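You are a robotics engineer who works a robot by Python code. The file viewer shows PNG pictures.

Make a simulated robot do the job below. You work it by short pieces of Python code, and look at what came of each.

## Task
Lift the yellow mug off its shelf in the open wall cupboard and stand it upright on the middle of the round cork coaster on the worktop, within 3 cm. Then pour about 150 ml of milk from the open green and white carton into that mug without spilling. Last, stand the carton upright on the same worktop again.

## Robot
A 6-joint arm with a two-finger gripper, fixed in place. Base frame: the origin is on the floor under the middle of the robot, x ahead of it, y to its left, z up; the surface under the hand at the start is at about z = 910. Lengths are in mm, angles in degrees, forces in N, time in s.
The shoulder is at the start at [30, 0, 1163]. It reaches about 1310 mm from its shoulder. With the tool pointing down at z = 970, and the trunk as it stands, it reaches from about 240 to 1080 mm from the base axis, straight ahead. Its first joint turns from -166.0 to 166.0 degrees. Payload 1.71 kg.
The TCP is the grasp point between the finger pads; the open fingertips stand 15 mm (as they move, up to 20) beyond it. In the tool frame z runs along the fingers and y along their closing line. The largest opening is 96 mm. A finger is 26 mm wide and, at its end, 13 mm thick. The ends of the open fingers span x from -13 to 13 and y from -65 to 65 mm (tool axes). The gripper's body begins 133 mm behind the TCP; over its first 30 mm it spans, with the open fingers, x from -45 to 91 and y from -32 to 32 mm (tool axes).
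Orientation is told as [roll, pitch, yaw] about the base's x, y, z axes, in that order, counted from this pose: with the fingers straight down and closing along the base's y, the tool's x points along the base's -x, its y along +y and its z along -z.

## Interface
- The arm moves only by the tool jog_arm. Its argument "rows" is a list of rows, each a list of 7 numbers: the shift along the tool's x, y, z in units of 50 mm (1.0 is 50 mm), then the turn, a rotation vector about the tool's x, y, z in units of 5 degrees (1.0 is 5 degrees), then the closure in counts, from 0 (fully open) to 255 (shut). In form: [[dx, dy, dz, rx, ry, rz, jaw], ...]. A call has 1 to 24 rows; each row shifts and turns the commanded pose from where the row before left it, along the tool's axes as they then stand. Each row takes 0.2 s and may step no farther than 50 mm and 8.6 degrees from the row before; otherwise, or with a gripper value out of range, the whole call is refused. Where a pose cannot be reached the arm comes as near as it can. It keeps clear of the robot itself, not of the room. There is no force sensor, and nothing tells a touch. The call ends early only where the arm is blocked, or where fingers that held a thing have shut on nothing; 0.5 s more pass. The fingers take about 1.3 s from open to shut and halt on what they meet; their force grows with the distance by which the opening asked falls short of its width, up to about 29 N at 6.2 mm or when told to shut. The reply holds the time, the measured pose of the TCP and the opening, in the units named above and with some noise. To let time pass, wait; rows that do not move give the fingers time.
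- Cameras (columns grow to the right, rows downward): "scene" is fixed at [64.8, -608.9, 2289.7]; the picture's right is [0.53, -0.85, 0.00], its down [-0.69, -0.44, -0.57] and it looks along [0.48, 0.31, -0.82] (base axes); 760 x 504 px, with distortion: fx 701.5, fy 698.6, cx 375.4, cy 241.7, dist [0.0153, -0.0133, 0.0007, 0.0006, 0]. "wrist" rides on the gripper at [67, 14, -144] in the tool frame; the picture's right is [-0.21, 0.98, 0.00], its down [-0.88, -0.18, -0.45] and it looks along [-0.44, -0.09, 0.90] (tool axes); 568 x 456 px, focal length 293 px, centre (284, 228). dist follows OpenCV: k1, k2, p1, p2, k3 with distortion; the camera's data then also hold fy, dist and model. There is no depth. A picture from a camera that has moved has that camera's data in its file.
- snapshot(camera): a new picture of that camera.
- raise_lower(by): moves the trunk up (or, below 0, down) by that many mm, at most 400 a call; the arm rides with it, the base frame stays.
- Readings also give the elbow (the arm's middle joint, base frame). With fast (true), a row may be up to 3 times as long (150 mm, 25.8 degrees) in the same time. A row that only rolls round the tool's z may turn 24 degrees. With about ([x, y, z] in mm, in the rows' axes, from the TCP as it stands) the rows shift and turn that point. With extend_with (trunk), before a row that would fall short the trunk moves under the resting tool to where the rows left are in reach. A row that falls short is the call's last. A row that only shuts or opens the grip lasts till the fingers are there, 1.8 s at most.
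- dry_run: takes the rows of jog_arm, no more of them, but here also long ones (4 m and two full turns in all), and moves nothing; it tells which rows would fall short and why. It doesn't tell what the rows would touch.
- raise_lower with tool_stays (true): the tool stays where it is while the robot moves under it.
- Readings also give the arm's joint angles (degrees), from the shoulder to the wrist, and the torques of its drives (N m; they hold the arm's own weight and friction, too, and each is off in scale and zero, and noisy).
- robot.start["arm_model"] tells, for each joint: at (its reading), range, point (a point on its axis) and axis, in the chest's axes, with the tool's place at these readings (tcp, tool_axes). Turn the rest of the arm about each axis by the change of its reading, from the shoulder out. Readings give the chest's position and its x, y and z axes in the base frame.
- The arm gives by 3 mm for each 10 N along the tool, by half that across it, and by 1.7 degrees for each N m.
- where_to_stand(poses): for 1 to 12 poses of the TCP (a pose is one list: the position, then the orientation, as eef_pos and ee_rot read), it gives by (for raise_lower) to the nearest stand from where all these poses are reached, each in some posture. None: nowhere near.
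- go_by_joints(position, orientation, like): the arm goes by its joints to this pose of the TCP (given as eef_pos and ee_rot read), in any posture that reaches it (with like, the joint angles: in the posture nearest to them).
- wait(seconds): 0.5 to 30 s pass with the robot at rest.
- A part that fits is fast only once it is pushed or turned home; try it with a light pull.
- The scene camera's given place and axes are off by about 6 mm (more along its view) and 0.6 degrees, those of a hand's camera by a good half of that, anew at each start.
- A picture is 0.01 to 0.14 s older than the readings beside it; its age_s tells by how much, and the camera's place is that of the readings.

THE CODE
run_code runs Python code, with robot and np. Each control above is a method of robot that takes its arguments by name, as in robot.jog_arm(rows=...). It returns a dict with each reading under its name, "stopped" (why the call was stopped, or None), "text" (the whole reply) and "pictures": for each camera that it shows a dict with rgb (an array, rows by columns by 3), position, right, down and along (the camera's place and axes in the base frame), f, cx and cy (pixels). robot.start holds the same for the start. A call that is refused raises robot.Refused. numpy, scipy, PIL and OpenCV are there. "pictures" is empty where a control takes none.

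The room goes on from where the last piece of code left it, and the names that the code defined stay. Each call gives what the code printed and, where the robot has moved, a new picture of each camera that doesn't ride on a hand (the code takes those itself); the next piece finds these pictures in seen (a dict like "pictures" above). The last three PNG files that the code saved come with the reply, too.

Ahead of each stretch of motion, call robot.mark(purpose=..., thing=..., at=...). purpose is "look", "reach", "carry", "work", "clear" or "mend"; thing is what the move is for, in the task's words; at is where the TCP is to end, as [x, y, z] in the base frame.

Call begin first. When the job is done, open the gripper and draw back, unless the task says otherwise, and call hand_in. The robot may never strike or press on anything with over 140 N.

Request:
begin()

```text
The code runs in /workdir/runs/start0.
time: 0.0
eef_pos: [374.9, -289.4, 1682.6]
ee_rot: [-0.2, 0.0, 0.0]
width: 95.9
joint angles: [42.4, -4.4, 0.0, 52.5, 0.5, 89.3, -42.4]
joint torques: [0.09, -8.28, -0.03, -15.24, -0.2, 0.08, -0.06]
elbow: [1.7, 26.1, 1660.0]
trunk travel left (down, up): [-330.0, 60.0]
chest position: [18.3, -0.2, 1162.6]
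chest axes: [[0.9999, 0.0, -0.0156], [0.0, 1.0, 0.0], [0.0156, 0.0, 0.9999]]
at 0 s; pictures: scene
```

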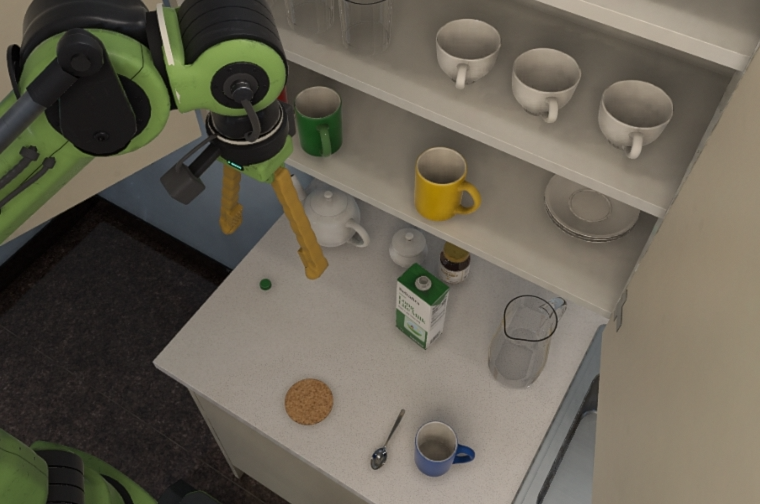

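```python
import json, cv2
from PIL import Image
s=robot.start
for k,v in s.items():
    if k!='pictures': print(k, v)
for k,p in s['pictures'].items():
    print(k,{a:b for a,b in p.items() if a!='rgb'})
w=robot.snapshot(camera='wrist')
print(w['text'])
W0=w['pictures']['wrist']
print({a:b for a,b in W0.items() if a!='rgb'})
S0=s['pictures']['scene']
Image.fromarray(W0['rgb']).resize((1136,912),Image.LANCZOS).save('w0.png')
Image.fromarray(S0['rgb']).resize((1520,1008),Image.LANCZOS).save('s0.png')
print([m for m in dir(robot) if not m.startswith('_')])
```

```text
stopped None
text time: 0.0
eef_pos: [374.9, -289.4, 1682.6]
ee_rot: [-0.2, 0.0, 0.0]
width: 95.9
joint angles: [42.4, -4.4, 0.0, 52.5, 0.5, 89.3, -42.4]
joint torques: [0.09, -8.28, -0.03, -15.24, -0.2, 0.08, -0.06]
elbow: [1.7, 26.1, 1660.0]
trunk travel left (down, up): [-330.0, 60.0]
chest position: [18.3, -0.2, 1162.6]
chest axes: [[0.9999, 0.0, -0.0156], [0.0, 1.0, 0.0], [0.0156, 0.0, 0.9999]]
time 0.0
eef_pos [374.9, -289.4, 1682.6]
ee_rot [-0.2, 0.0, 0.0]
width 95.9
joint angles [42.4, -4.4, 0.0, 52.5, 0.5, 89.3, -42.4]
joint torques [0.09, -8.28, -0.03, -15.24, -0.2, 0.08, -0.06]
elbow [1.7, 26.1, 1660.0]
trunk travel left (down, up) [-330.0, 60.0]
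chest position [18.3, -0.2, 1162.6]
chest axes [[0.9999, 0.0, -0.0156], [0.0, 1.0, 0.0], [0.0156, 0.0, 0.9999]]
arm_model {'at': [42.41, -4.42, 0.0, 52.54, 0.48, 89.32, -42.4], 'range': [[-164.0, 164.0], [-52.0, 84.0], [0.0, 0.0], [28.0, 167.0], [-164.0, 164.0], [-115.0, 115.0], [-172.0, 172.0]], 'point': [[14.7, 0.0, -177.4], [11.9, 0.0, 0.6], [1.1, 7.8, 149.8], [-24.2, 25.9, 497.8], [241.5, -220.8, 782.3], [315.3, -288.2, 783.4], [317.2, -288.3, 718.4]], 'axis': [[0.0156, 0.0, -0.9999], [0.0, 0.0, 0.0], [0.0, 0.0, 0.0], [0.0, 0.0, 0.0], [0.7382, -0.6745, 0.0115], [0.6742, 0.7383, 0.0189], [0.03, -0.0018, -0.9996]], 'slides': [False, False, False, False, False, False, False], 'tcp': [322.8, -288.7, 531.5], 'tool_axes': [[-0.9996, 0.0002, -0.03], [0.0002, 1.0, -0.0018], [0.03, -0.0018, -0.9996]]}
scene {'position': array([  64.8, -608.9, 2289.7]), 'right': array([ 0.5329, -0.8462,  0.    ]), 'down': array([-0.6936, -0.4368, -0.5728]), 'along': array([ 0.4847,  0.3053, -0.8197]), 'f': 701.5, 'cx': 375.4, 'cy': 241.7, 'fy': 698.6, 'dist': array([ 0.0153, -0.0133,  0.0007,  0.0006,  0.    ]), 'model': 'radial', 'age_s': 0.064}
wrist {'position': array([ 307.9, -274.7, 1826.1]), 'right': array([ 0.2071,  0.9783, -0.0016]), 'down': array([ 0.8768, -0.1849,  0.4439]), 'along': array([ 0.434 , -0.0933, -0.8961]), 'f': 293.3, 'cx': 284.0, 'cy': 228.0, 'age_s': 0.051}
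taken
{'position': array([ 307.9, -274.7, 1826.1]), 'right': array([ 0.2071,  0.9783, -0.0016]), 'down': array([ 0.8768, -0.1849,  0.4439]), 'along': array([ 0.434 , -0.0933, -0.8961]), 'f': 293.3, 'cx': 284.0, 'cy': 228.0, 'age_s': 0.051}
['Refused', 'start']
at 0 s; pictures: w0.png, s0.png
```

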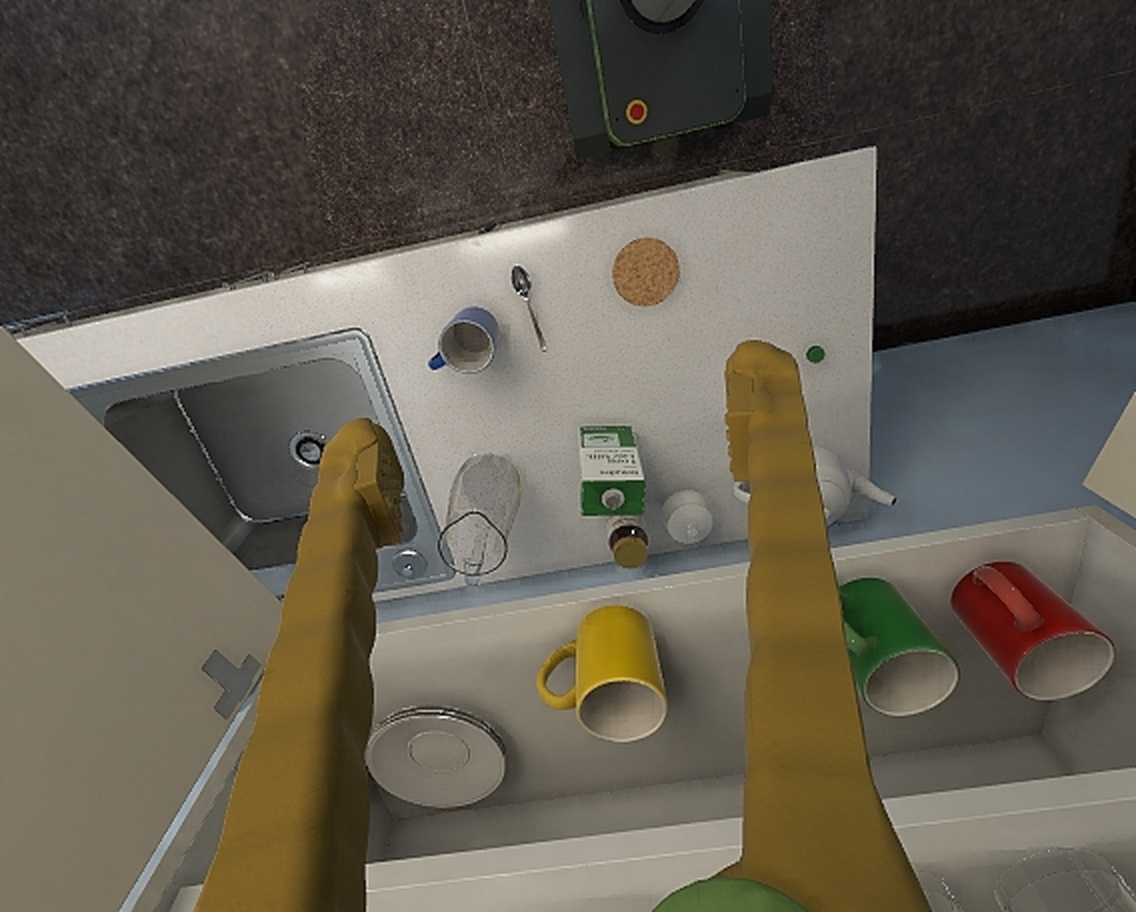

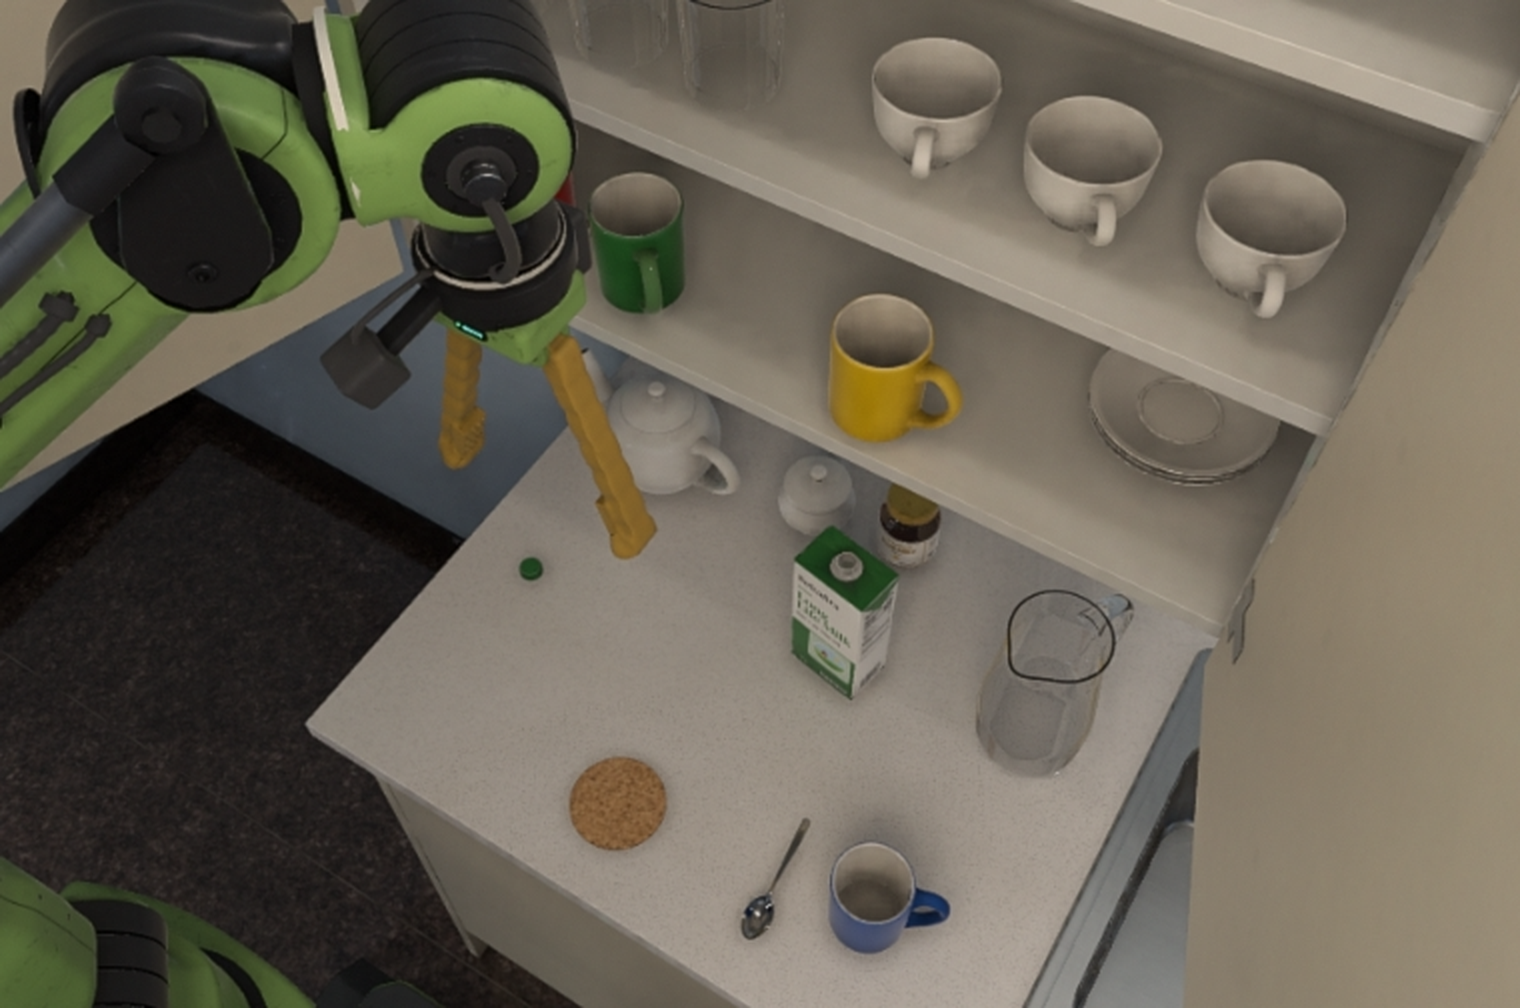

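```python
from PIL import ImageDraw
from scipy.spatial.transform import Rotation as Rot
from scipy.optimize import least_squares
np.set_printoptions(precision=2,suppress=True,linewidth=150)
def Kof(P): return np.array([[P['f'],0,P['cx']],[0,P.get('fy',P['f']),P['cy']],[0,0,1.]])
def Rof(P):
    R=np.array([P['right'],P['down'],P['along']],float)
    u,_,vt=np.linalg.svd(R); return u@vt
def ray(P,uv):
    d=np.array(P.get('dist',np.zeros(5)),float)
    n=cv2.undistortPoints(np.array([[uv]],float),Kof(P),d)[0,0]
    v=Rof(P).T@np.array([n[0],n[1],1]); return np.array(P['position'],float),v/np.linalg.norm(v)
def proj(P,X):
    X=np.atleast_2d(np.array(X,float)); c=(X-P['position'])@Rof(P).T
    d=np.array(P.get('dist',np.zeros(5)),float)
    return cv2.projectPoints(c,np.zeros(3),np.zeros(3),Kof(P),d)[0][:,0]
def onz(P,uv,z):
    o,v=ray(P,uv); return o+v*(z-o[2])/v[2]
def tri(*obs):
    A=np.zeros((3,3));b=np.zeros(3)
    for P,uv in obs:
        o,v=ray(P,uv);M=np.eye(3)-np.outer(v,v);A+=M;b+=M@o
    X=np.linalg.solve(A,b)
    return X,[np.round(proj(P,X)[0]-uv,1) for P,uv in obs]
def zoom(P,box,name,sc=8,pts=None,lines=None,gain=1.0,step=10):
    x0,y0,x1,y1=box
    a=np.clip(P['rgb'].astype(float)*gain,0,255).astype(np.uint8)
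    im=Image.fromarray(a).crop(box).resize(((x1-x0)*sc,(y1-y0)*sc),Image.BICUBIC)
    d=ImageDraw.Draw(im)
    T=lambda p:((p[0]-x0+.5)*sc,(p[1]-y0+.5)*sc)
    for x in range((x0//step+1)*step,x1,step):
        X=T((x,0))[0]; d.line([(X,0),(X,8)],fill='red'); d.text((X+2,8),str(x),fill='red')
    for y in range((y0//step+1)*step,y1,step):
        Y=T((0,y))[1]; d.line([(0,Y),(8,Y)],fill='red'); d.text((10,Y-5),str(y),fill='red')
    if pts is not None:
        for p in pts:
            X,Y=T(p); d.ellipse([X-1.5,Y-1.5,X+1.5,Y+1.5],fill='magenta')
    if lines is not None:
        for l in lines: d.line([T(p) for p in l],fill='cyan')
    im.save(name)
zoom(S0,(385,130,505,240),'a.png')
zoom(W0,(255,285,355,385),'b.png',9)
zoom(S0,(375,245,475,355),'c.png',9)
```

```text
at 0 s; pictures: a.png, b.png, c.png
```

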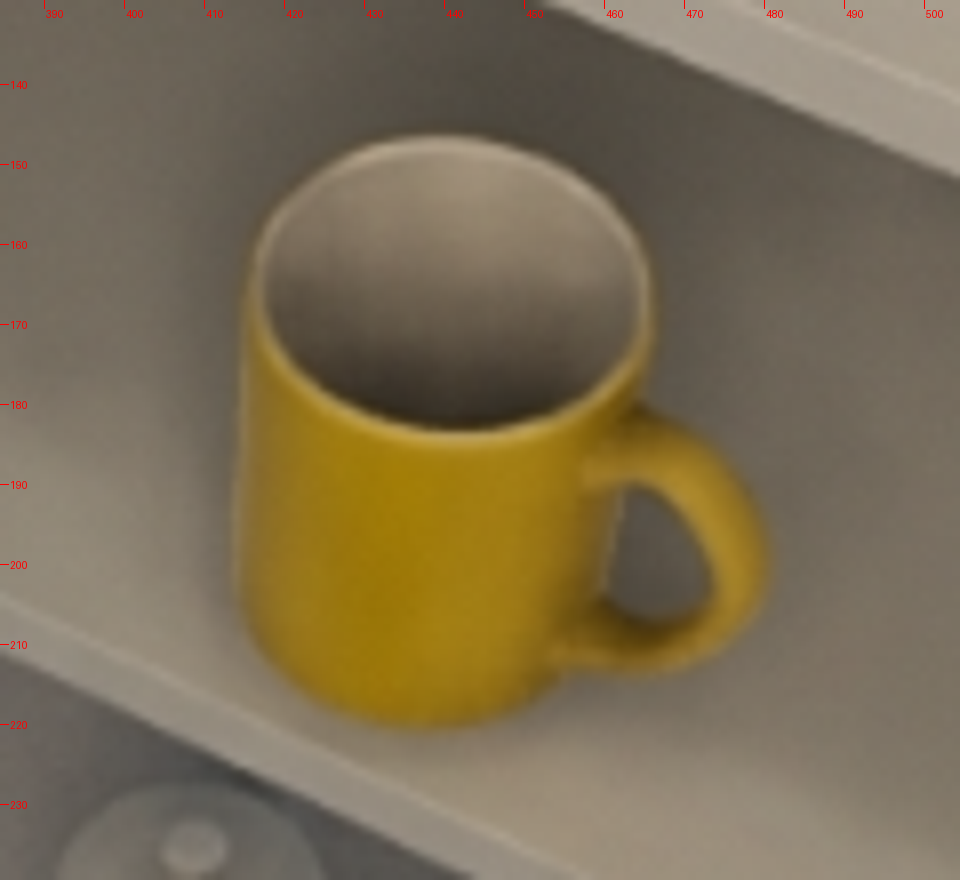

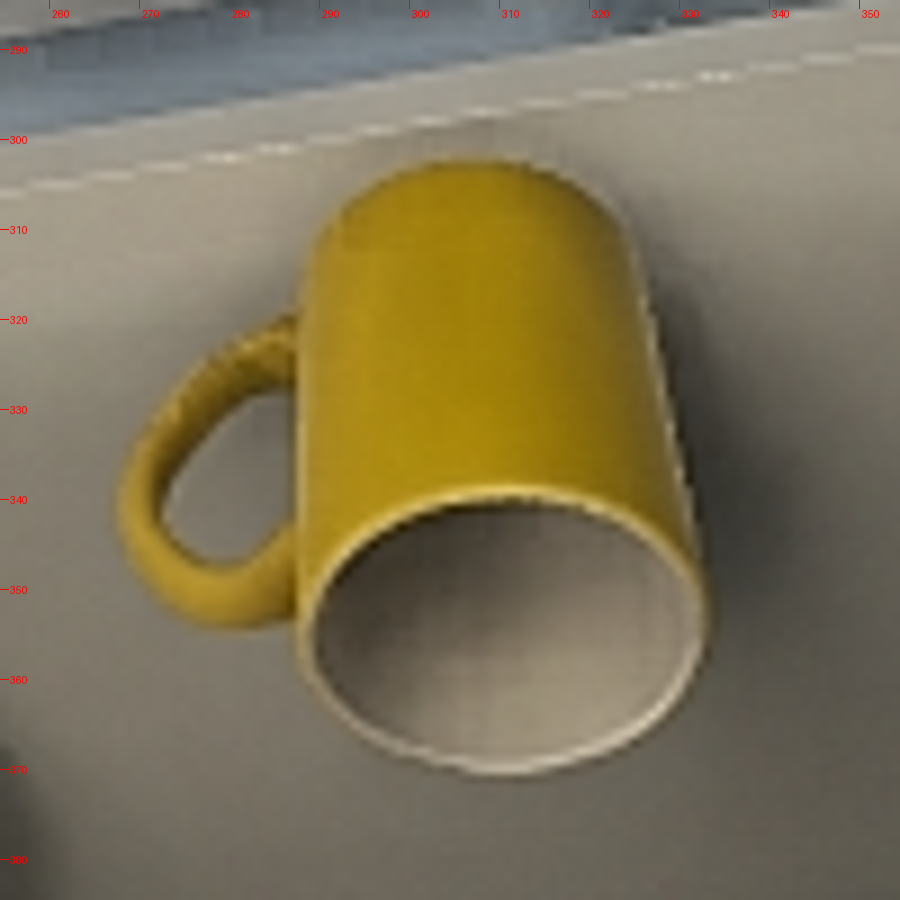

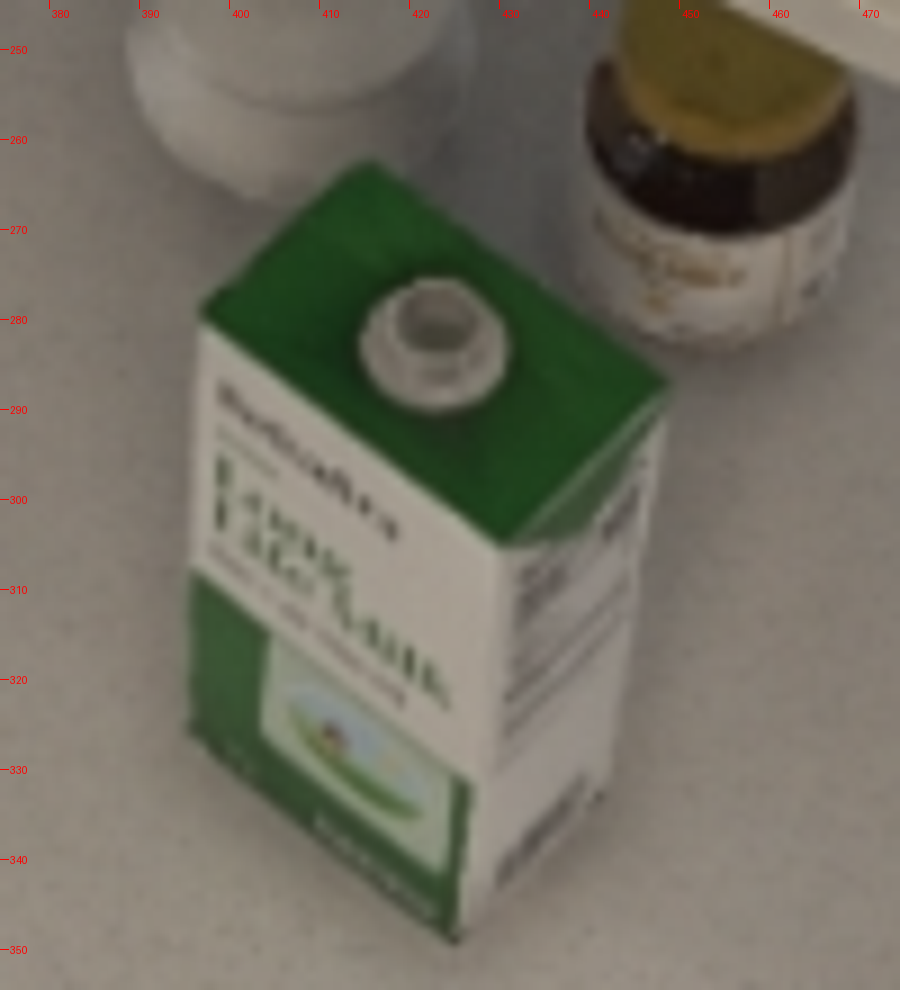

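```python
zoom(W0,(270,200,360,295),'a.png',10)
zoom(W0,(280,60,450,200),'b.png',6)
zoom(S0,(140,260,350,440),'c.png',5)
```

```text
at 0 s; pictures: a.png, b.png, c.png
```

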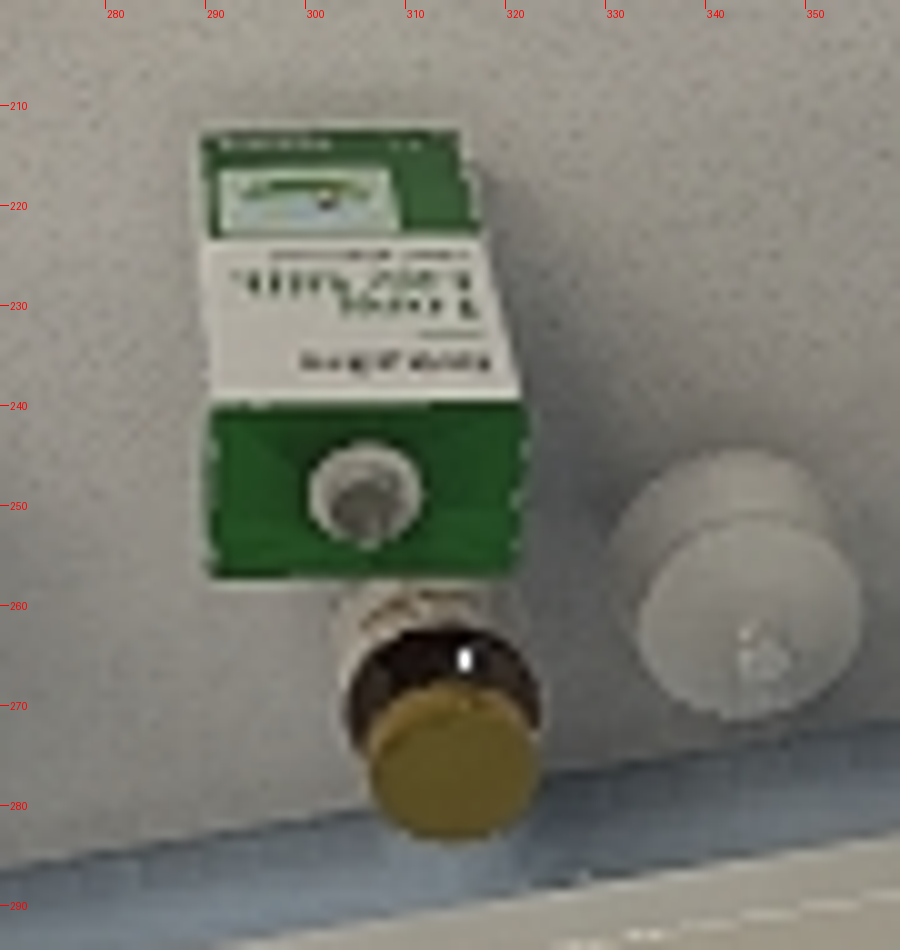

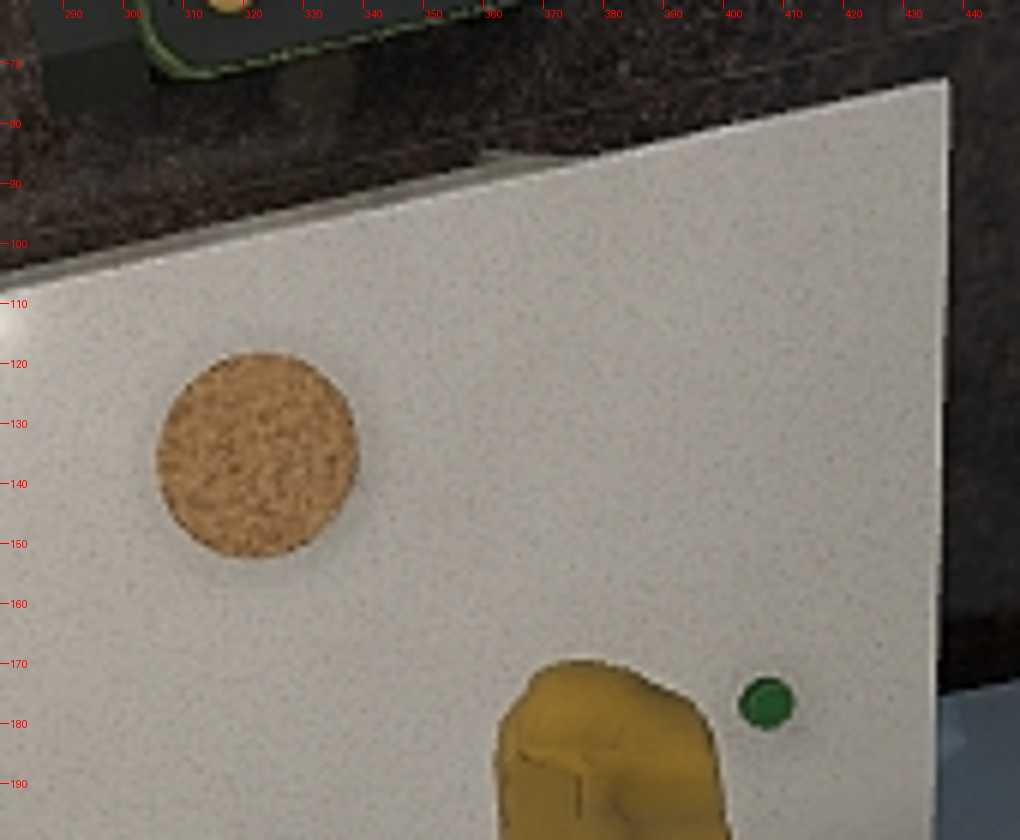

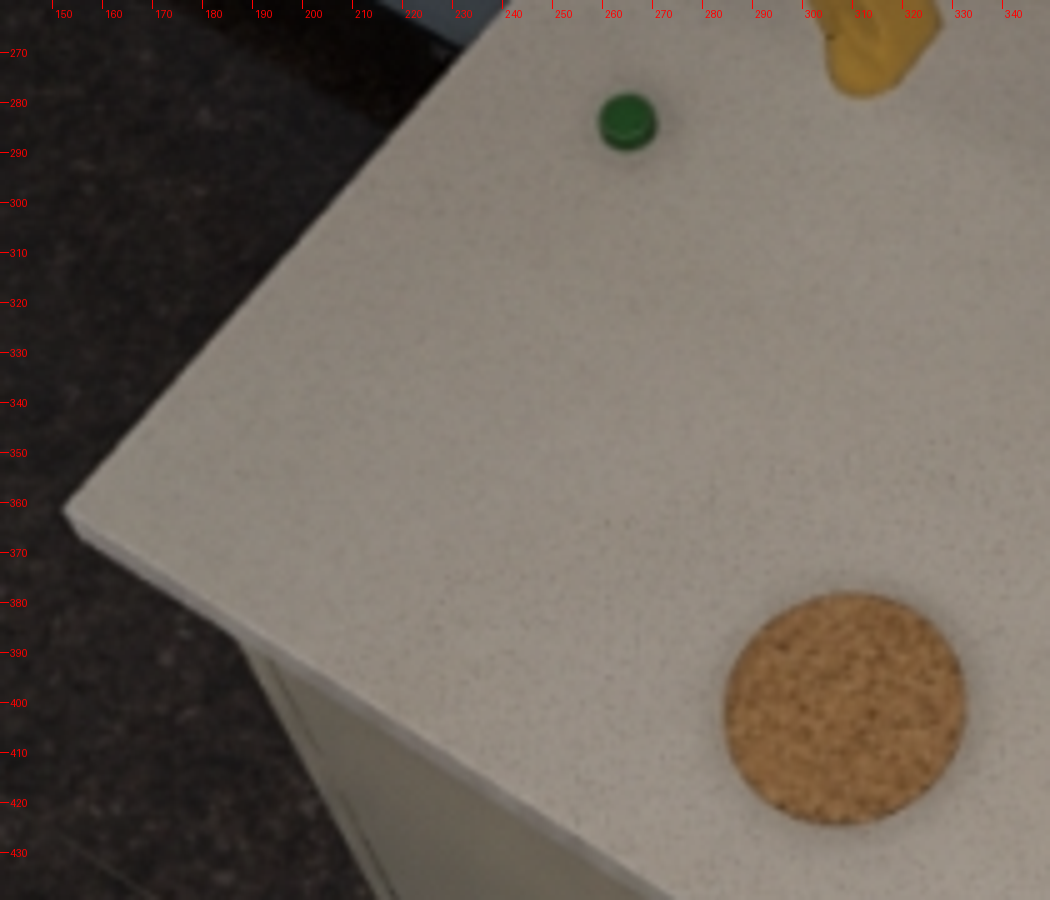

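```python
pairs={
'coaster':((308.6,401.0),(322.4,135.3)),
'cap':((265.1,283.0),(407.6,177.0)),
'corner':((152.0,361.5),(437.4,73.0)),
'mugrim':((441.0,165.5),(310.6,354.6)),
'c_tfl':((396.6,279.8),(322.0,239.5)),
'c_tfr':((430.4,305.4),(290.2,240.0)),
'c_tbl':((415.3,262.0),(321.0,257.2)),
'c_tbr':((448.9,287.0),(290.2,257.4)),
'c_bfl':((395.3,326.0),(315.4,212.4)),
'c_bfr':((425.3,349.6),(289.5,212.6)),
'spout':((422.9,279.8),(306.0,250.4)),
'bluerim':((436.2,440.5),(233.0,173.0)),
'spoon_end':((403.2,409.7),(272.2,175.0)),
'greenrim':((318.3,102.2),(455.3,341.3)),
'sugarknob':((408.7,235.2),(345.8,265.0)),
'jugrim':((530.5,317.5),(236.8,272.0)),
}
for k,(a,b) in pairs.items():
    X,r=tri((S0,a),(W0,b)); print(k,X,r, onz(S0,a,910),onz(W0,b,910))
```

```text
coaster [ 470.89 -190.35  897.93] [array([ 0.8, -0.5]), array([ 0.2, -0.6])] [ 465.62 -193.14  910.  ] [ 470.49 -192.33  910.  ]
cap [649.24  55.19 913.76] [array([ 1.4, -1.1]), array([ 0.3, -1.3])] [646.64  57.87 910.  ] [654.8   55.56 910.  ]
corner [375.15 174.96 845.43] [array([1.1, 0.2]), array([ 0.8, -0.6])] [360.28 142.26 910.  ] [371.81 143.13 910.  ]
mugrim [ 717.4  -316.11 1479.35] [array([0. , 0.2]), array([0.1, 0.2])] [1176.54 -110.    910.  ] [1388.61 -384.43  910.  ]
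c_tfl [ 709.39 -253.5  1109.31] [array([ 0.4, -1. ]), array([-0.2, -0.7])] [ 815.48 -194.    910.  ] [ 824.07 -247.41  910.  ]
c_tfr [ 691.75 -339.85 1112.61] [array([ 0.3, -0.6]), array([-0.1, -0.5])] [ 797.85 -293.75  910.  ] [ 802.74 -358.39  910.  ]
c_tbl [ 761.44 -265.29 1116.34] [array([ 0.3, -1. ]), array([-0.2, -0.7])] [ 881.16 -205.61  910.  ] [ 896.43 -262.13  910.  ]
c_tbr [ 744.83 -350.72 1116.55] [array([ 0.2, -0.6]), array([-0.1, -0.4])] [ 862.78 -305.6   910.  ] [ 874.   -372.77  910.  ]
c_bfl [ 714.54 -253.29  907.26] [array([ 0.6, -0.8]), array([-0.1, -0.7])] [ 710.81 -254.03  910.  ] [ 715.75 -253.53  910.  ]
c_bfr [ 696.09 -339.4   912.58] [array([ 0.3, -0.4]), array([-0. , -0.3])] [ 696.14 -338.87  910.  ] [ 698.32 -339.73  910.  ]
spout [ 725.72 -302.37 1126.91] [array([ 0.2, -0.4]), array([-0.1, -0.3])] [ 847.87 -245.41  910.  ] [ 856.61 -310.88  910.  ]
bluerim [ 503.92 -467.32 1000.27] [array([ 0.4, -0.4]), array([ 0. , -0.4])] [ 533.58 -457.16  910.  ] [ 526.44 -488.75  910.  ]
spoon_end [ 558.05 -367.79  904.13] [array([ 0.8, -0.8]), array([ 0. , -0.7])] [ 553.71 -368.33  910.  ] [ 558.65 -367.85  910.  ]
greenrim [ 721.91  -86.16 1490.14] [array([0.1, 0.1]), array([0.2, 0.1])] [1198.97  293.58  910.  ] [1436.28  238.76  910.  ]
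sugarknob [ 870.3  -189.23 1021.12] [array([ 0.1, -0.4]), array([-0.1, -0.2])] [ 939.77 -152.87  910.  ] [ 949.11 -177.14  910.  ]
jugrim [ 766.73 -514.16 1113.4 ] [array([-0.2,  0.6]), array([0.1, 0.4])] [ 889.76 -497.59  910.  ] [ 895.84 -582.37  910.  ]
at 0 s; pictures: none, as the robot has not moved
```

```python
def avg(cam,n=8):
    L=[robot.snapshot(camera=cam)['pictures'][cam] for i in range(n)]
    P=dict(L[-1]); P['rgb']=np.mean([l['rgb'].astype(float) for l in L],0)
    for k in ('position','right','down','along'): P[k]=np.mean([l[k] for l in L],0)
    return P
zoom(S0,(150,90,350,290),'a.png',5,gain=1.4)
zoom(W0,(340,160,480,456),'b.png',4,gain=1.5)
zoom(W0,(85,195,225,456),'c.png',4,gain=1.5)
```

```text
at 0 s; pictures: a.png, b.png, c.png
```

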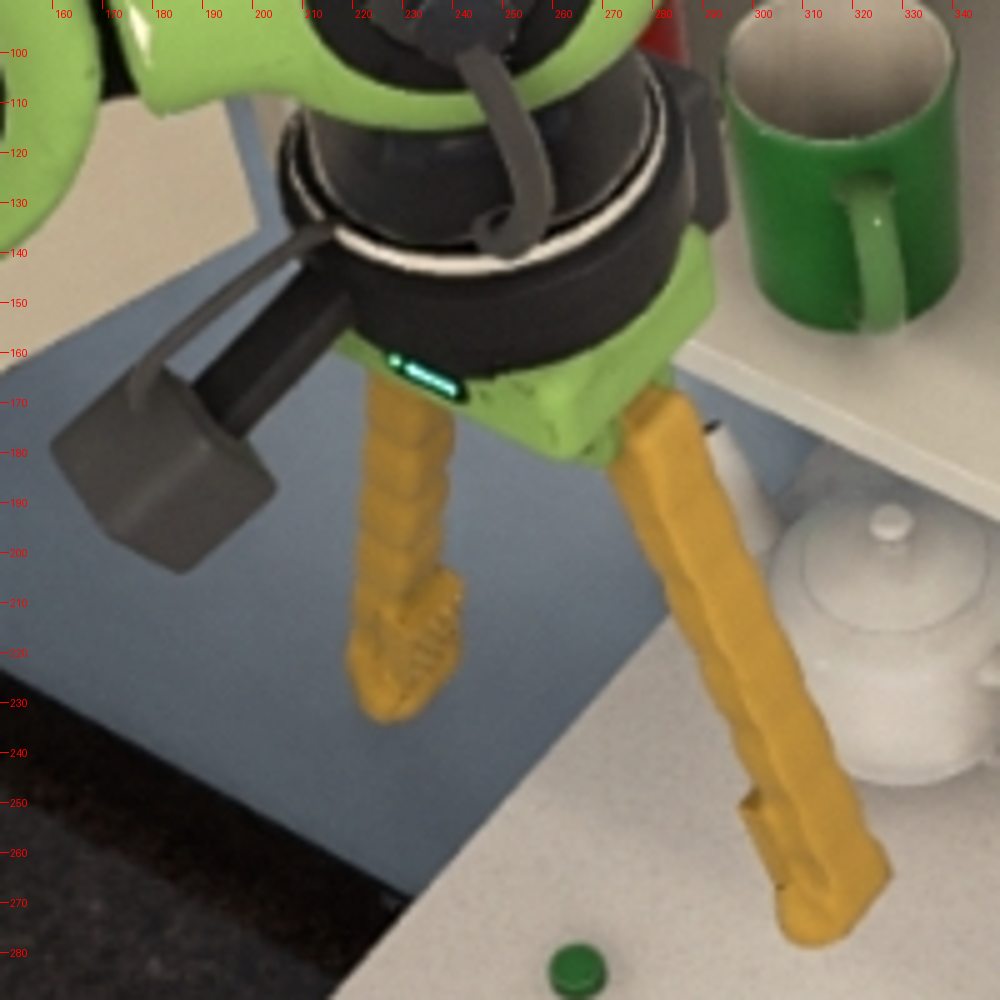

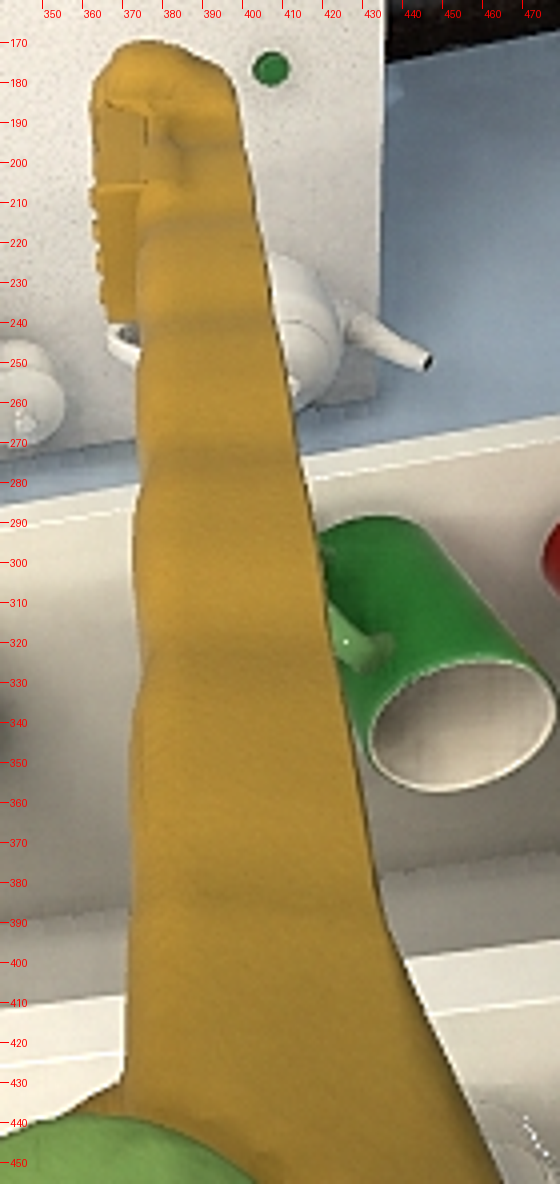

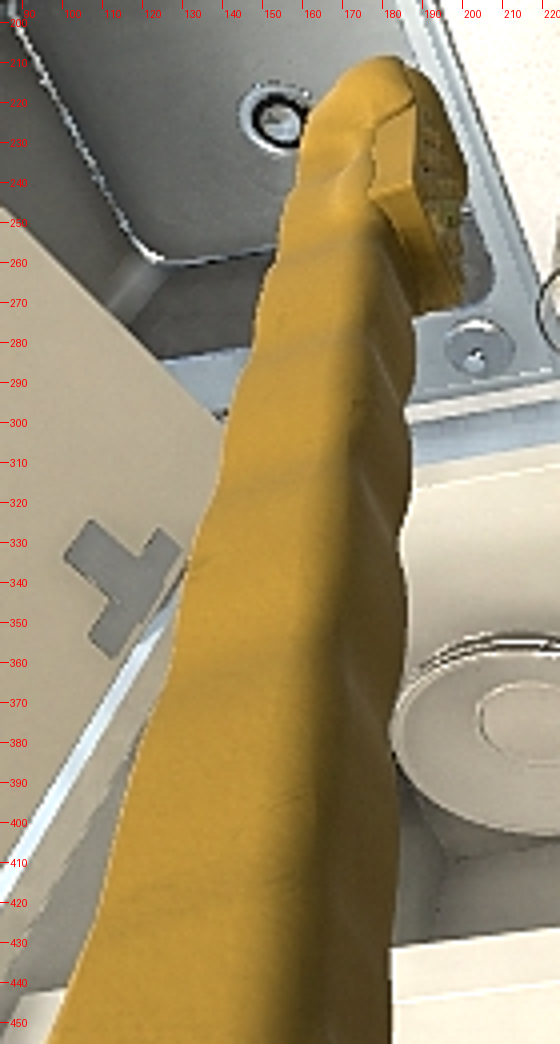

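```python
R0=np.diag([-1.,1,-1])
def Rtool(rpy): return Rot.from_euler('xyz',rpy,degrees=True).as_matrix()@R0
def rpy_of(R): return Rot.from_matrix(R@R0).as_euler('xyz',degrees=True)
Rt=Rtool(s['ee_rot']);pt=np.array(s['eef_pos'])
WT=dict(W0); WT['position']=Rt.T@(W0['position']-pt)
for k in('right','down','along'):WT[k]=Rt.T@W0[k]
print(WT['position'],WT['right'],WT['down'],WT['along'])
def onax(P,uv,ax,val):
    o,v=ray(P,uv); return o+v*(val-o[ax])/v[ax]
for xx in (13,10,7):
  print('x',xx)
  for n,uv in dict(padR_tip=(363,186),padR_heel=(362.5,206),padR_base=(375,206),padL_tip=(188.5,220),padL_heel=(187.5,240),padL_base=(177,243),
    R_in1=(374,240),R_in2=(374,275),R_in3=(375,322),R_in4=(372,385),R_in5=(370,430),R_o1=(408,240),R_o2=(414,275),R_o3=(423,322),R_o4=(434,385),
    L_in1=(173,278),L_in2=(170,310),L_in3=(166,357),L_in4=(160,412),L_o1=(148,285),L_o2=(139,317),L_o3=(127,362),L_o4=(110,420)).items():
    print('  ',n,onax(WT,uv,0,xx))
zoom(S0,(380,0,760,340),'a.png',3,gain=1.3,step=20)
zoom(W0,(0,140,568,456),'b.png',3,gain=1.2,step=20)
zoom(S0,(0,0,420,340),'c.png',3,gain=1.3,step=20)
```

```text
[  67.     14.2  -143.55] [-0.21  0.98 -0.  ] [-0.88 -0.19 -0.44] [-0.43 -0.09  0.9 ]
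x 13
   padR_tip [13.   43.86 -1.31]
   padR_heel [ 13.    37.86 -25.12]
   padR_base [ 13.    42.58 -27.54]
   padL_tip [ 13.   -49.42  -0.28]
   padL_heel [ 13.   -42.22 -25.41]
   padL_base [ 13.   -46.95 -26.46]
   R_in1 [ 13.    34.69 -54.7 ]
   R_in2 [ 13.    29.44 -73.74]
   R_in3 [ 13.    24.84 -91.32]
   R_in4 [  13.     19.99 -106.71]
   R_in5 [  13.     17.55 -114.52]
   R_o1 [ 13.    44.79 -58.54]
   R_o2 [ 13.    39.61 -76.72]
   R_o3 [ 13.    35.03 -93.51]
   R_o4 [  13.     30.8  -108.33]
   L_in1 [ 13.   -38.43 -55.72]
   L_in2 [ 13.   -32.94 -73.8 ]
   L_in3 [ 13.   -27.3  -92.05]
   L_in4 [  13.    -23.19 -106.26]
   L_o1 [ 13.   -47.42 -57.39]
   L_o2 [ 13.   -42.76 -74.63]
   L_o3 [ 13.   -37.96 -91.7 ]
   L_o4 [  13.    -34.16 -106.5 ]
x 10
   padR_tip [10.   45.5   6.59]
   padR_heel [ 10.    39.18 -18.54]
   padR_base [ 10.    44.16 -21.1 ]
   padL_tip [ 10.   -52.95   7.68]
   padL_heel [ 10.   -45.35 -18.85]
   padL_base [ 10.   -50.34 -19.96]
   R_in1 [ 10.    35.83 -49.76]
   R_in2 [ 10.    30.29 -69.86]
   R_in3 [ 10.    25.43 -88.41]
   R_in4 [  10.     20.31 -104.67]
   R_in5 [  10.     17.74 -112.91]
   R_o1 [ 10.    46.49 -53.82]
   R_o2 [ 10.    41.02 -73.01]
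   R_o3 [ 10.    36.19 -90.73]
   R_o4 [  10.     31.73 -106.38]
   L_in1 [ 10.   -41.35 -50.84]
   L_in2 [ 10.   -35.56 -69.93]
   L_in3 [ 10.   -29.6  -89.19]
   L_in4 [  10.    -25.27 -104.19]
   L_o1 [ 10.   -50.84 -52.6 ]
   L_o2 [ 10.   -45.93 -70.8 ]
   L_o3 [ 10.   -40.86 -88.82]
   L_o4 [  10.    -36.85 -104.44]
x 7
   padR_tip [ 7.   47.15 14.5 ]
   padR_heel [  7.    40.49 -11.96]
   padR_base [  7.    45.74 -14.65]
   padL_tip [  7.   -56.49  15.64]
   padL_heel [  7.   -48.49 -12.28]
   padL_base [  7.   -53.74 -13.45]
   R_in1 [  7.    36.96 -44.82]
   R_in2 [  7.    31.14 -65.99]
   R_in3 [  7.    26.03 -85.51]
   R_in4 [   7.     20.63 -102.62]
   R_in5 [   7.     17.93 -111.29]
   R_o1 [  7.    48.19 -49.1 ]
   R_o2 [  7.    42.44 -69.3 ]
   R_o3 [  7.    37.35 -87.95]
   R_o4 [   7.     32.65 -104.42]
   L_in1 [  7.   -44.27 -45.96]
   L_in2 [  7.   -38.18 -66.05]
   L_in3 [  7.   -31.91 -86.33]
   L_in4 [   7.    -27.35 -102.11]
   L_o1 [  7.   -54.26 -47.82]
   L_o2 [  7.   -49.09 -66.97]
   L_o3 [  7.   -43.76 -85.94]
   L_o4 [   7.    -39.53 -102.38]
at 0 s; pictures: a.png, b.png, c.png
```

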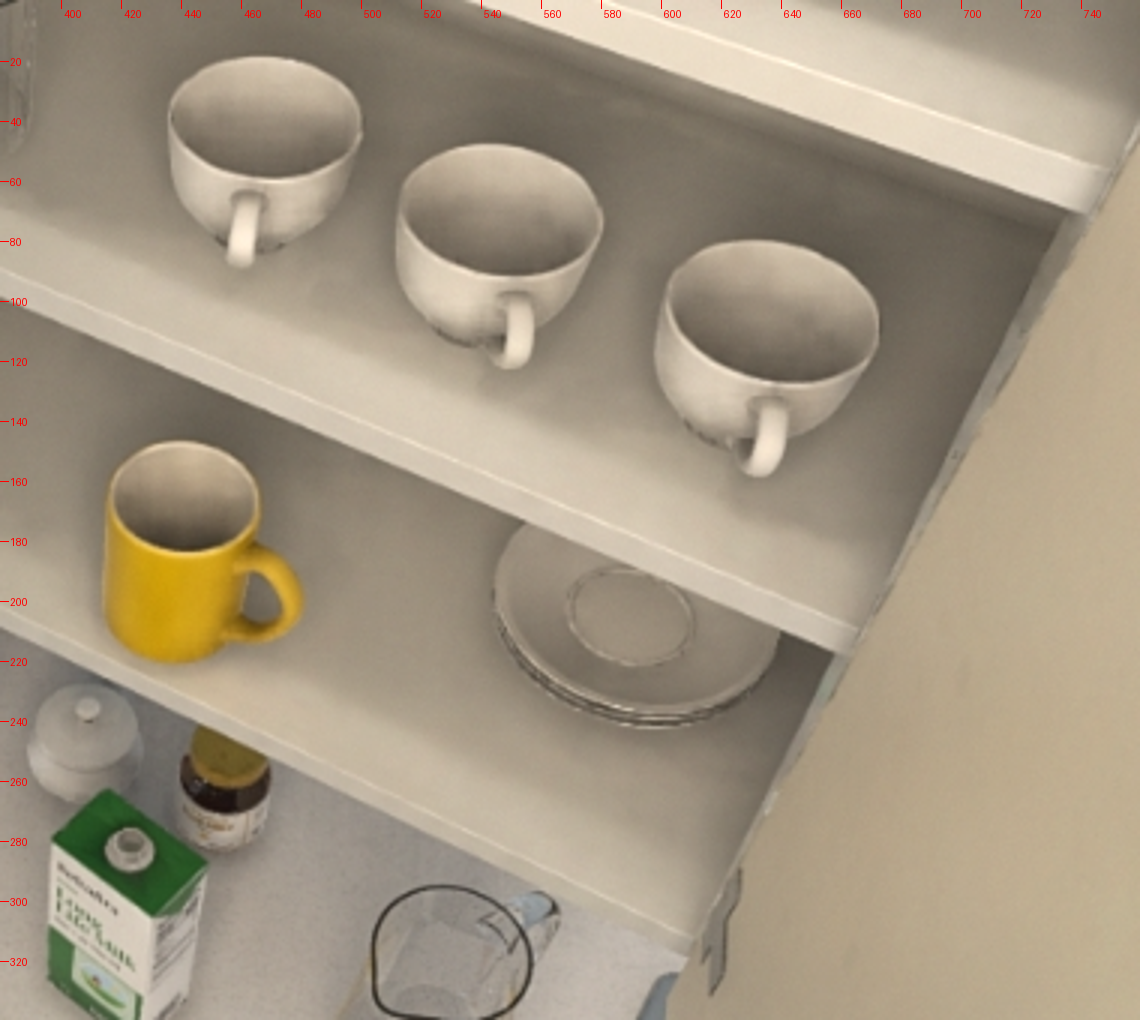

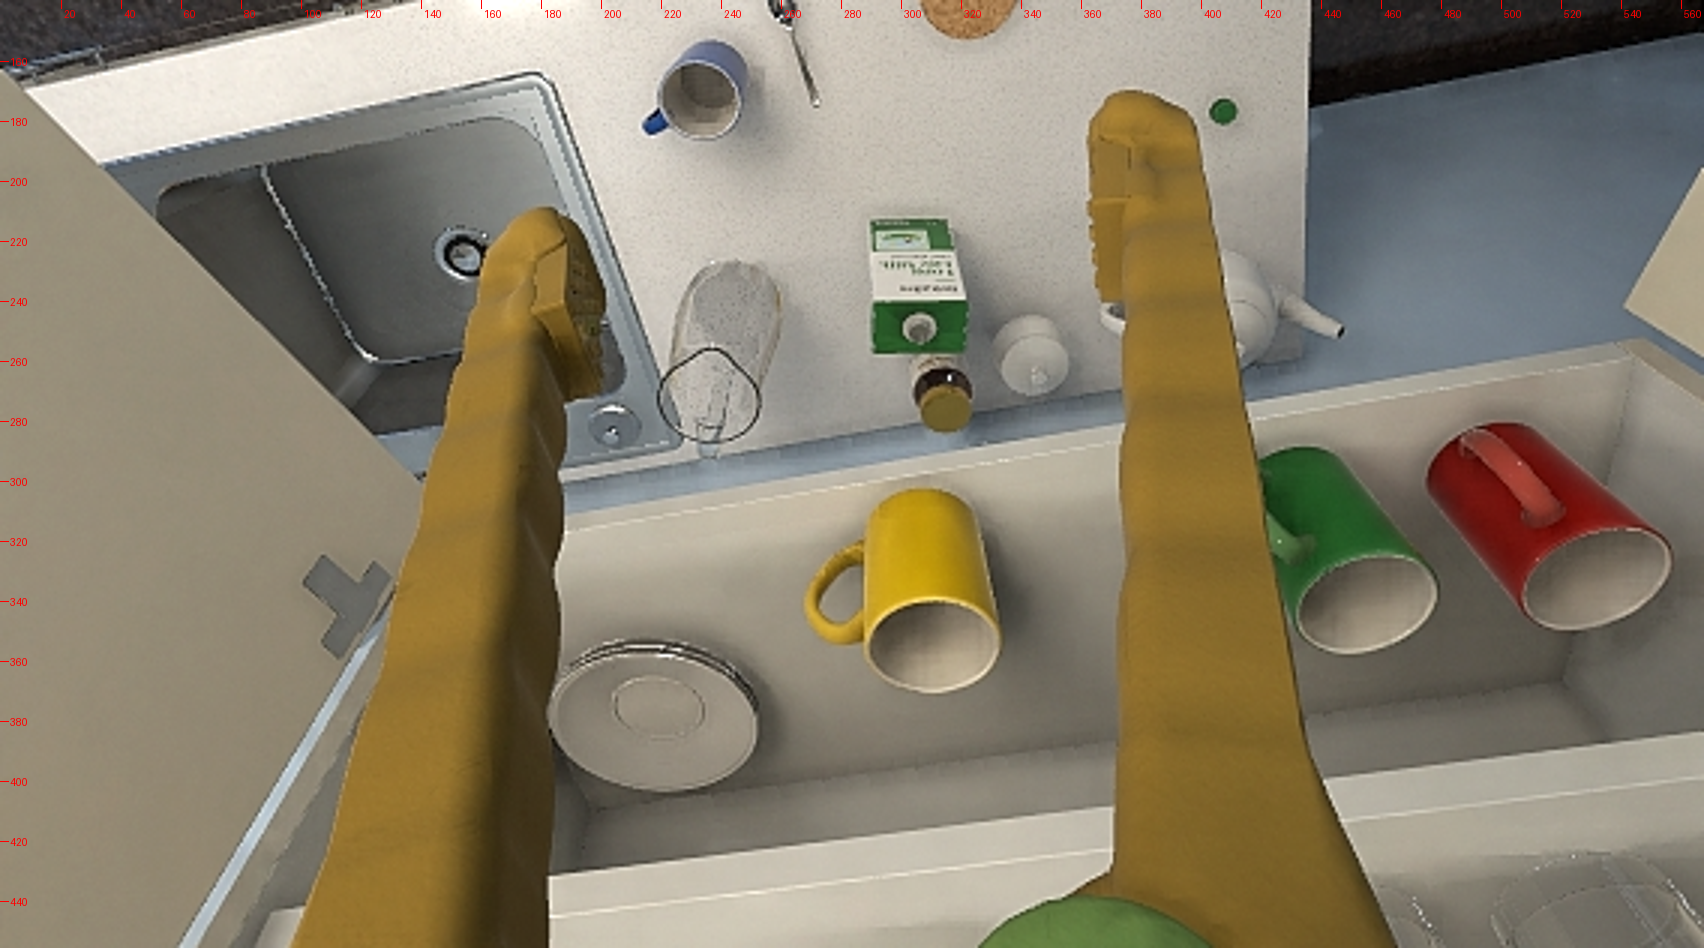

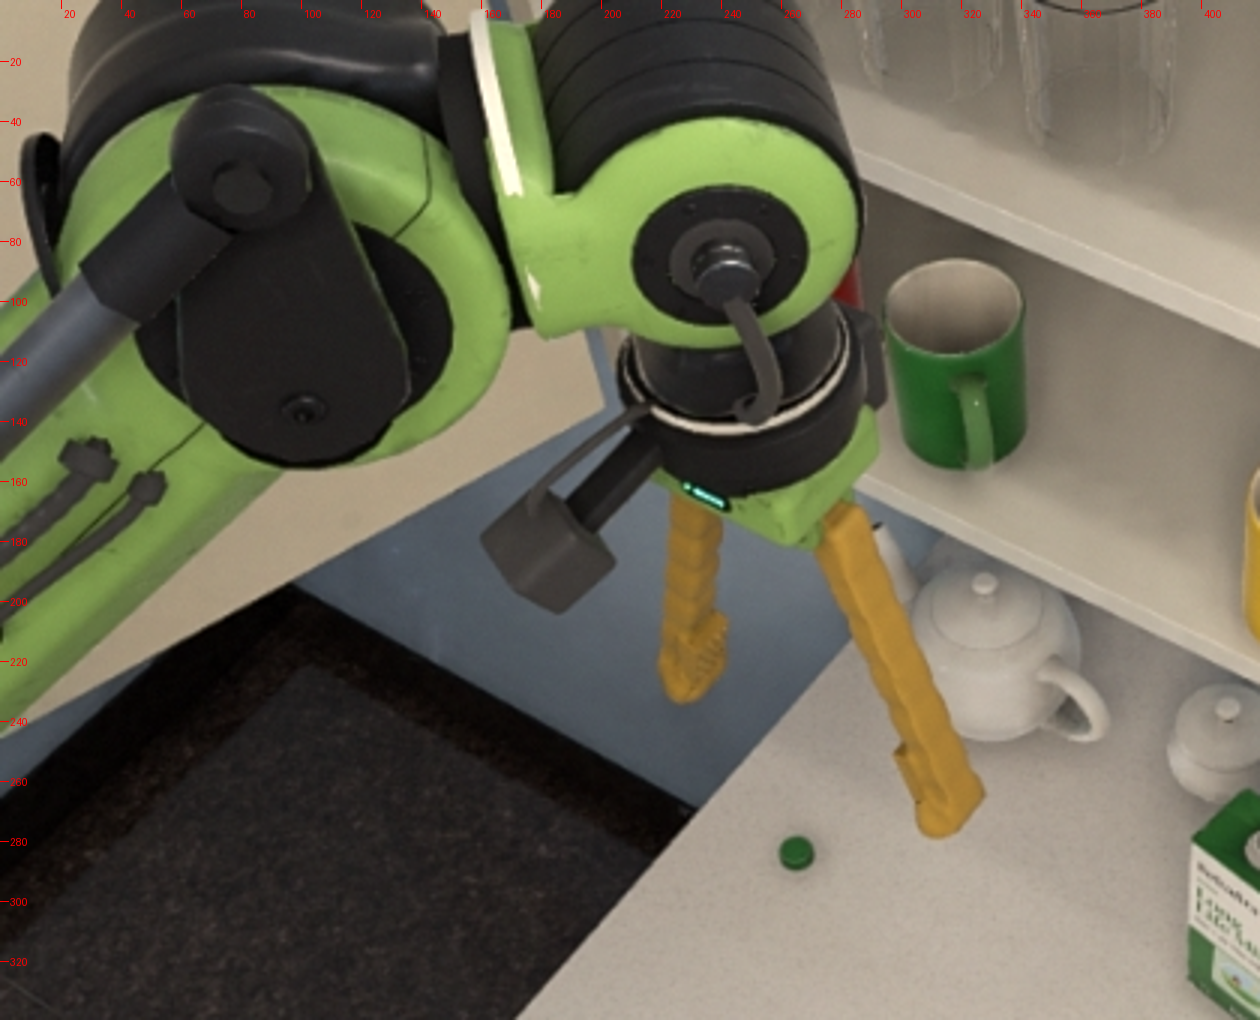

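```python
def plane(P,a,b):
    o,v1=ray(P,a);_,v2=ray(P,b);n=np.cross(v1,v2);n/=np.linalg.norm(n);return n,n@o
def line2(pa,pb,ys):
    A=np.array([pa[0],pb[0],[0,1,0]]);return [np.linalg.solve(A,[pa[1],pb[1],y]) for y in ys]
print('lower shelf top edge',line2(plane(S0,(385,204),(609,314)),plane(W0,(255,306),(354,289.8)),[-500,-316,-100]))
print('lower shelf bottom edge',line2(plane(S0,(385,211.5),(607,319)),plane(W0,(255,299.8),(346,284.6)),[-500,-316,-100]))
print('upper shelf bottom edge',line2(plane(S0,(380,98.5),(660,217)),plane(W0,(183,431),(567,383)),[-500,-316,-100]))
for n,uv in dict(ldoor_h=(202,135),ldoor_o=(0,245),rdoor_h=(603,328),rdoor_o=(593,503)).items(): print(n,onz(S0,uv,1362))
for n,uv in dict(rdoor1=(140,300),rdoor2=(0,163),ldoor=(541,242),ldoor2=(567,195),lcorner=(545,252)).items(): print(n,onz(W0,uv,1362))
for z in (1020,1040,1060):print('teapot knob',onz(S0,(328,193.5),z))
print('teapot spout',tri((S0,(292,174.5)),(W0,(446,250))))
print('teapot handle',tri((S0,(367,238)),(W0,(368,245))))
print('jar lid',tri((S0,(456,251)),(W0,(315,276.5))))
print('mug handle',tri((S0,(477.5,199)),(W0,(270,340))))
wc=pt-252*Rt[:,2]; a6=np.array([0.674,0.738,0]); a5=np.array([0.738,-0.674,0])
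for d in (0,30,40,50,60,70,80,100): print(d,proj(S0,wc-d*a6),proj(S0,wc-100*a5-d*a6),proj(S0,wc-100*a5-d*a6+[0,0,60]))
def Rside(az,p,roll=0):
    # camera on top (tool x up), tool z at azimuth az, pitched down by p
    a,pp=np.radians([az,p]); z=np.array([np.cos(a)*np.cos(pp),np.sin(a)*np.cos(pp),-np.sin(pp)])
    x=np.array([np.cos(a)*np.sin(pp),np.sin(a)*np.sin(pp),np.cos(pp)]); y=np.cross(z,x)
    return np.c_[x,y,z]@Rot.from_euler('z',roll,degrees=True).as_matrix()
poses=[list([717,-316,1445])+list(rpy_of(Rside(-40,10))),[468,-193,978]+list(rpy_of(Rside(-60,10))),[728,-296,1050]+list(rpy_of(Rside(-101.5,20))),[552,-171,1060]+list(rpy_of(Rside(-55,20,100)))]
poses=[[float(a) for a in p] for p in poses]
print(poses)
print(robot.where_to_stand(poses=poses))
```

```text
lower shelf top edge [array([ 663.05, -500.  , 1398.7 ]), array([ 660.81, -316.  , 1401.8 ]), array([ 658.18, -100.  , 1405.45])]
lower shelf bottom edge [array([ 669.56, -500.  , 1372.81]), array([ 657.88, -316.  , 1387.49]), array([ 644.18, -100.  , 1404.73])]
upper shelf bottom edge [array([ 697.43, -500.  , 1589.73]), array([ 690.28, -316.  , 1594.43]), array([ 681.88, -100.  , 1599.95])]
ldoor_h [ 646.26  127.24 1362.  ]
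ldoor_o [ 287.12  242.99 1362.  ]
rdoor_h [ 660.59 -632.25 1362.  ]
rdoor_o [ 415.89 -715.59 1362.  ]
rdoor1 [ 631.06 -640.05 1362.  ]
rdoor2 [ 326.19 -741.94 1362.  ]
ldoor [ 656.03  125.22 1362.  ]
ldoor2 [ 570.02  152.13 1362.  ]
lcorner [ 679.77  136.03 1362.  ]
teapot knob [ 872.92   30.04 1020.  ]
teapot knob [ 860.19   19.98 1040.  ]
teapot knob [ 847.46    9.91 1060.  ]
teapot spout (array([ 831.  ,   94.23, 1089.96]), [array([-0. , -0.2]), array([-0.1, -0.1])])
teapot handle (array([ 825.27, -107.3 ,  999.62]), [array([-0.1,  0.3]), array([0.1, 0.2])])
jar lid (array([ 896.27, -295.72, 1014.4 ]), [array([ 0.4, -1.6]), array([-0.4, -1. ])])
mug handle (array([ 713.18, -385.27, 1442.74]), [array([-0.2,  2.3]), array([0.9, 1.8])])
0 [[237.61  45.11]] [[104.29  68.33]] [[76.07 -0.39]]
30 [[243.96  70.61]] [[106.5   95.36]] [[77.49 27.08]]
40 [[246.16  79.47]] [[107.26 104.77]] [[77.99 36.69]]
50 [[248.41  88.52]] [[108.05 114.38]] [[78.5  46.53]]
60 [[250.71  97.77]] [[108.84 124.21]] [[79.02 56.61]]
70 [[253.06 107.22]] [[109.66 134.26]] [[79.56 66.95]]
80 [[255.47 116.87]] [[110.49 144.54]] [[80.11 77.55]]
100 [[260.43 136.84]] [[112.22 165.83]] [[81.25 99.59]]
[[717.0, -316.0, 1445.0, 1.2722218725854067e-14, 80.00000000000001, 140.00000000000006], [468.0, -193.0, 978.0, 0.0, 80.00000000000001, 120.00000000000001], [728.0, -296.0, 1050.0, 0.0, 70.00000000000003, 78.5], [552.0, -171.0, 1060.0, -69.71644054547029, -9.391285802043495, 31.548821602981164]]
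{'stopped': None, 'text': 'by: -200.0', 'by': -200.0, 'pictures': {}}
at 0 s; pictures: scene
```

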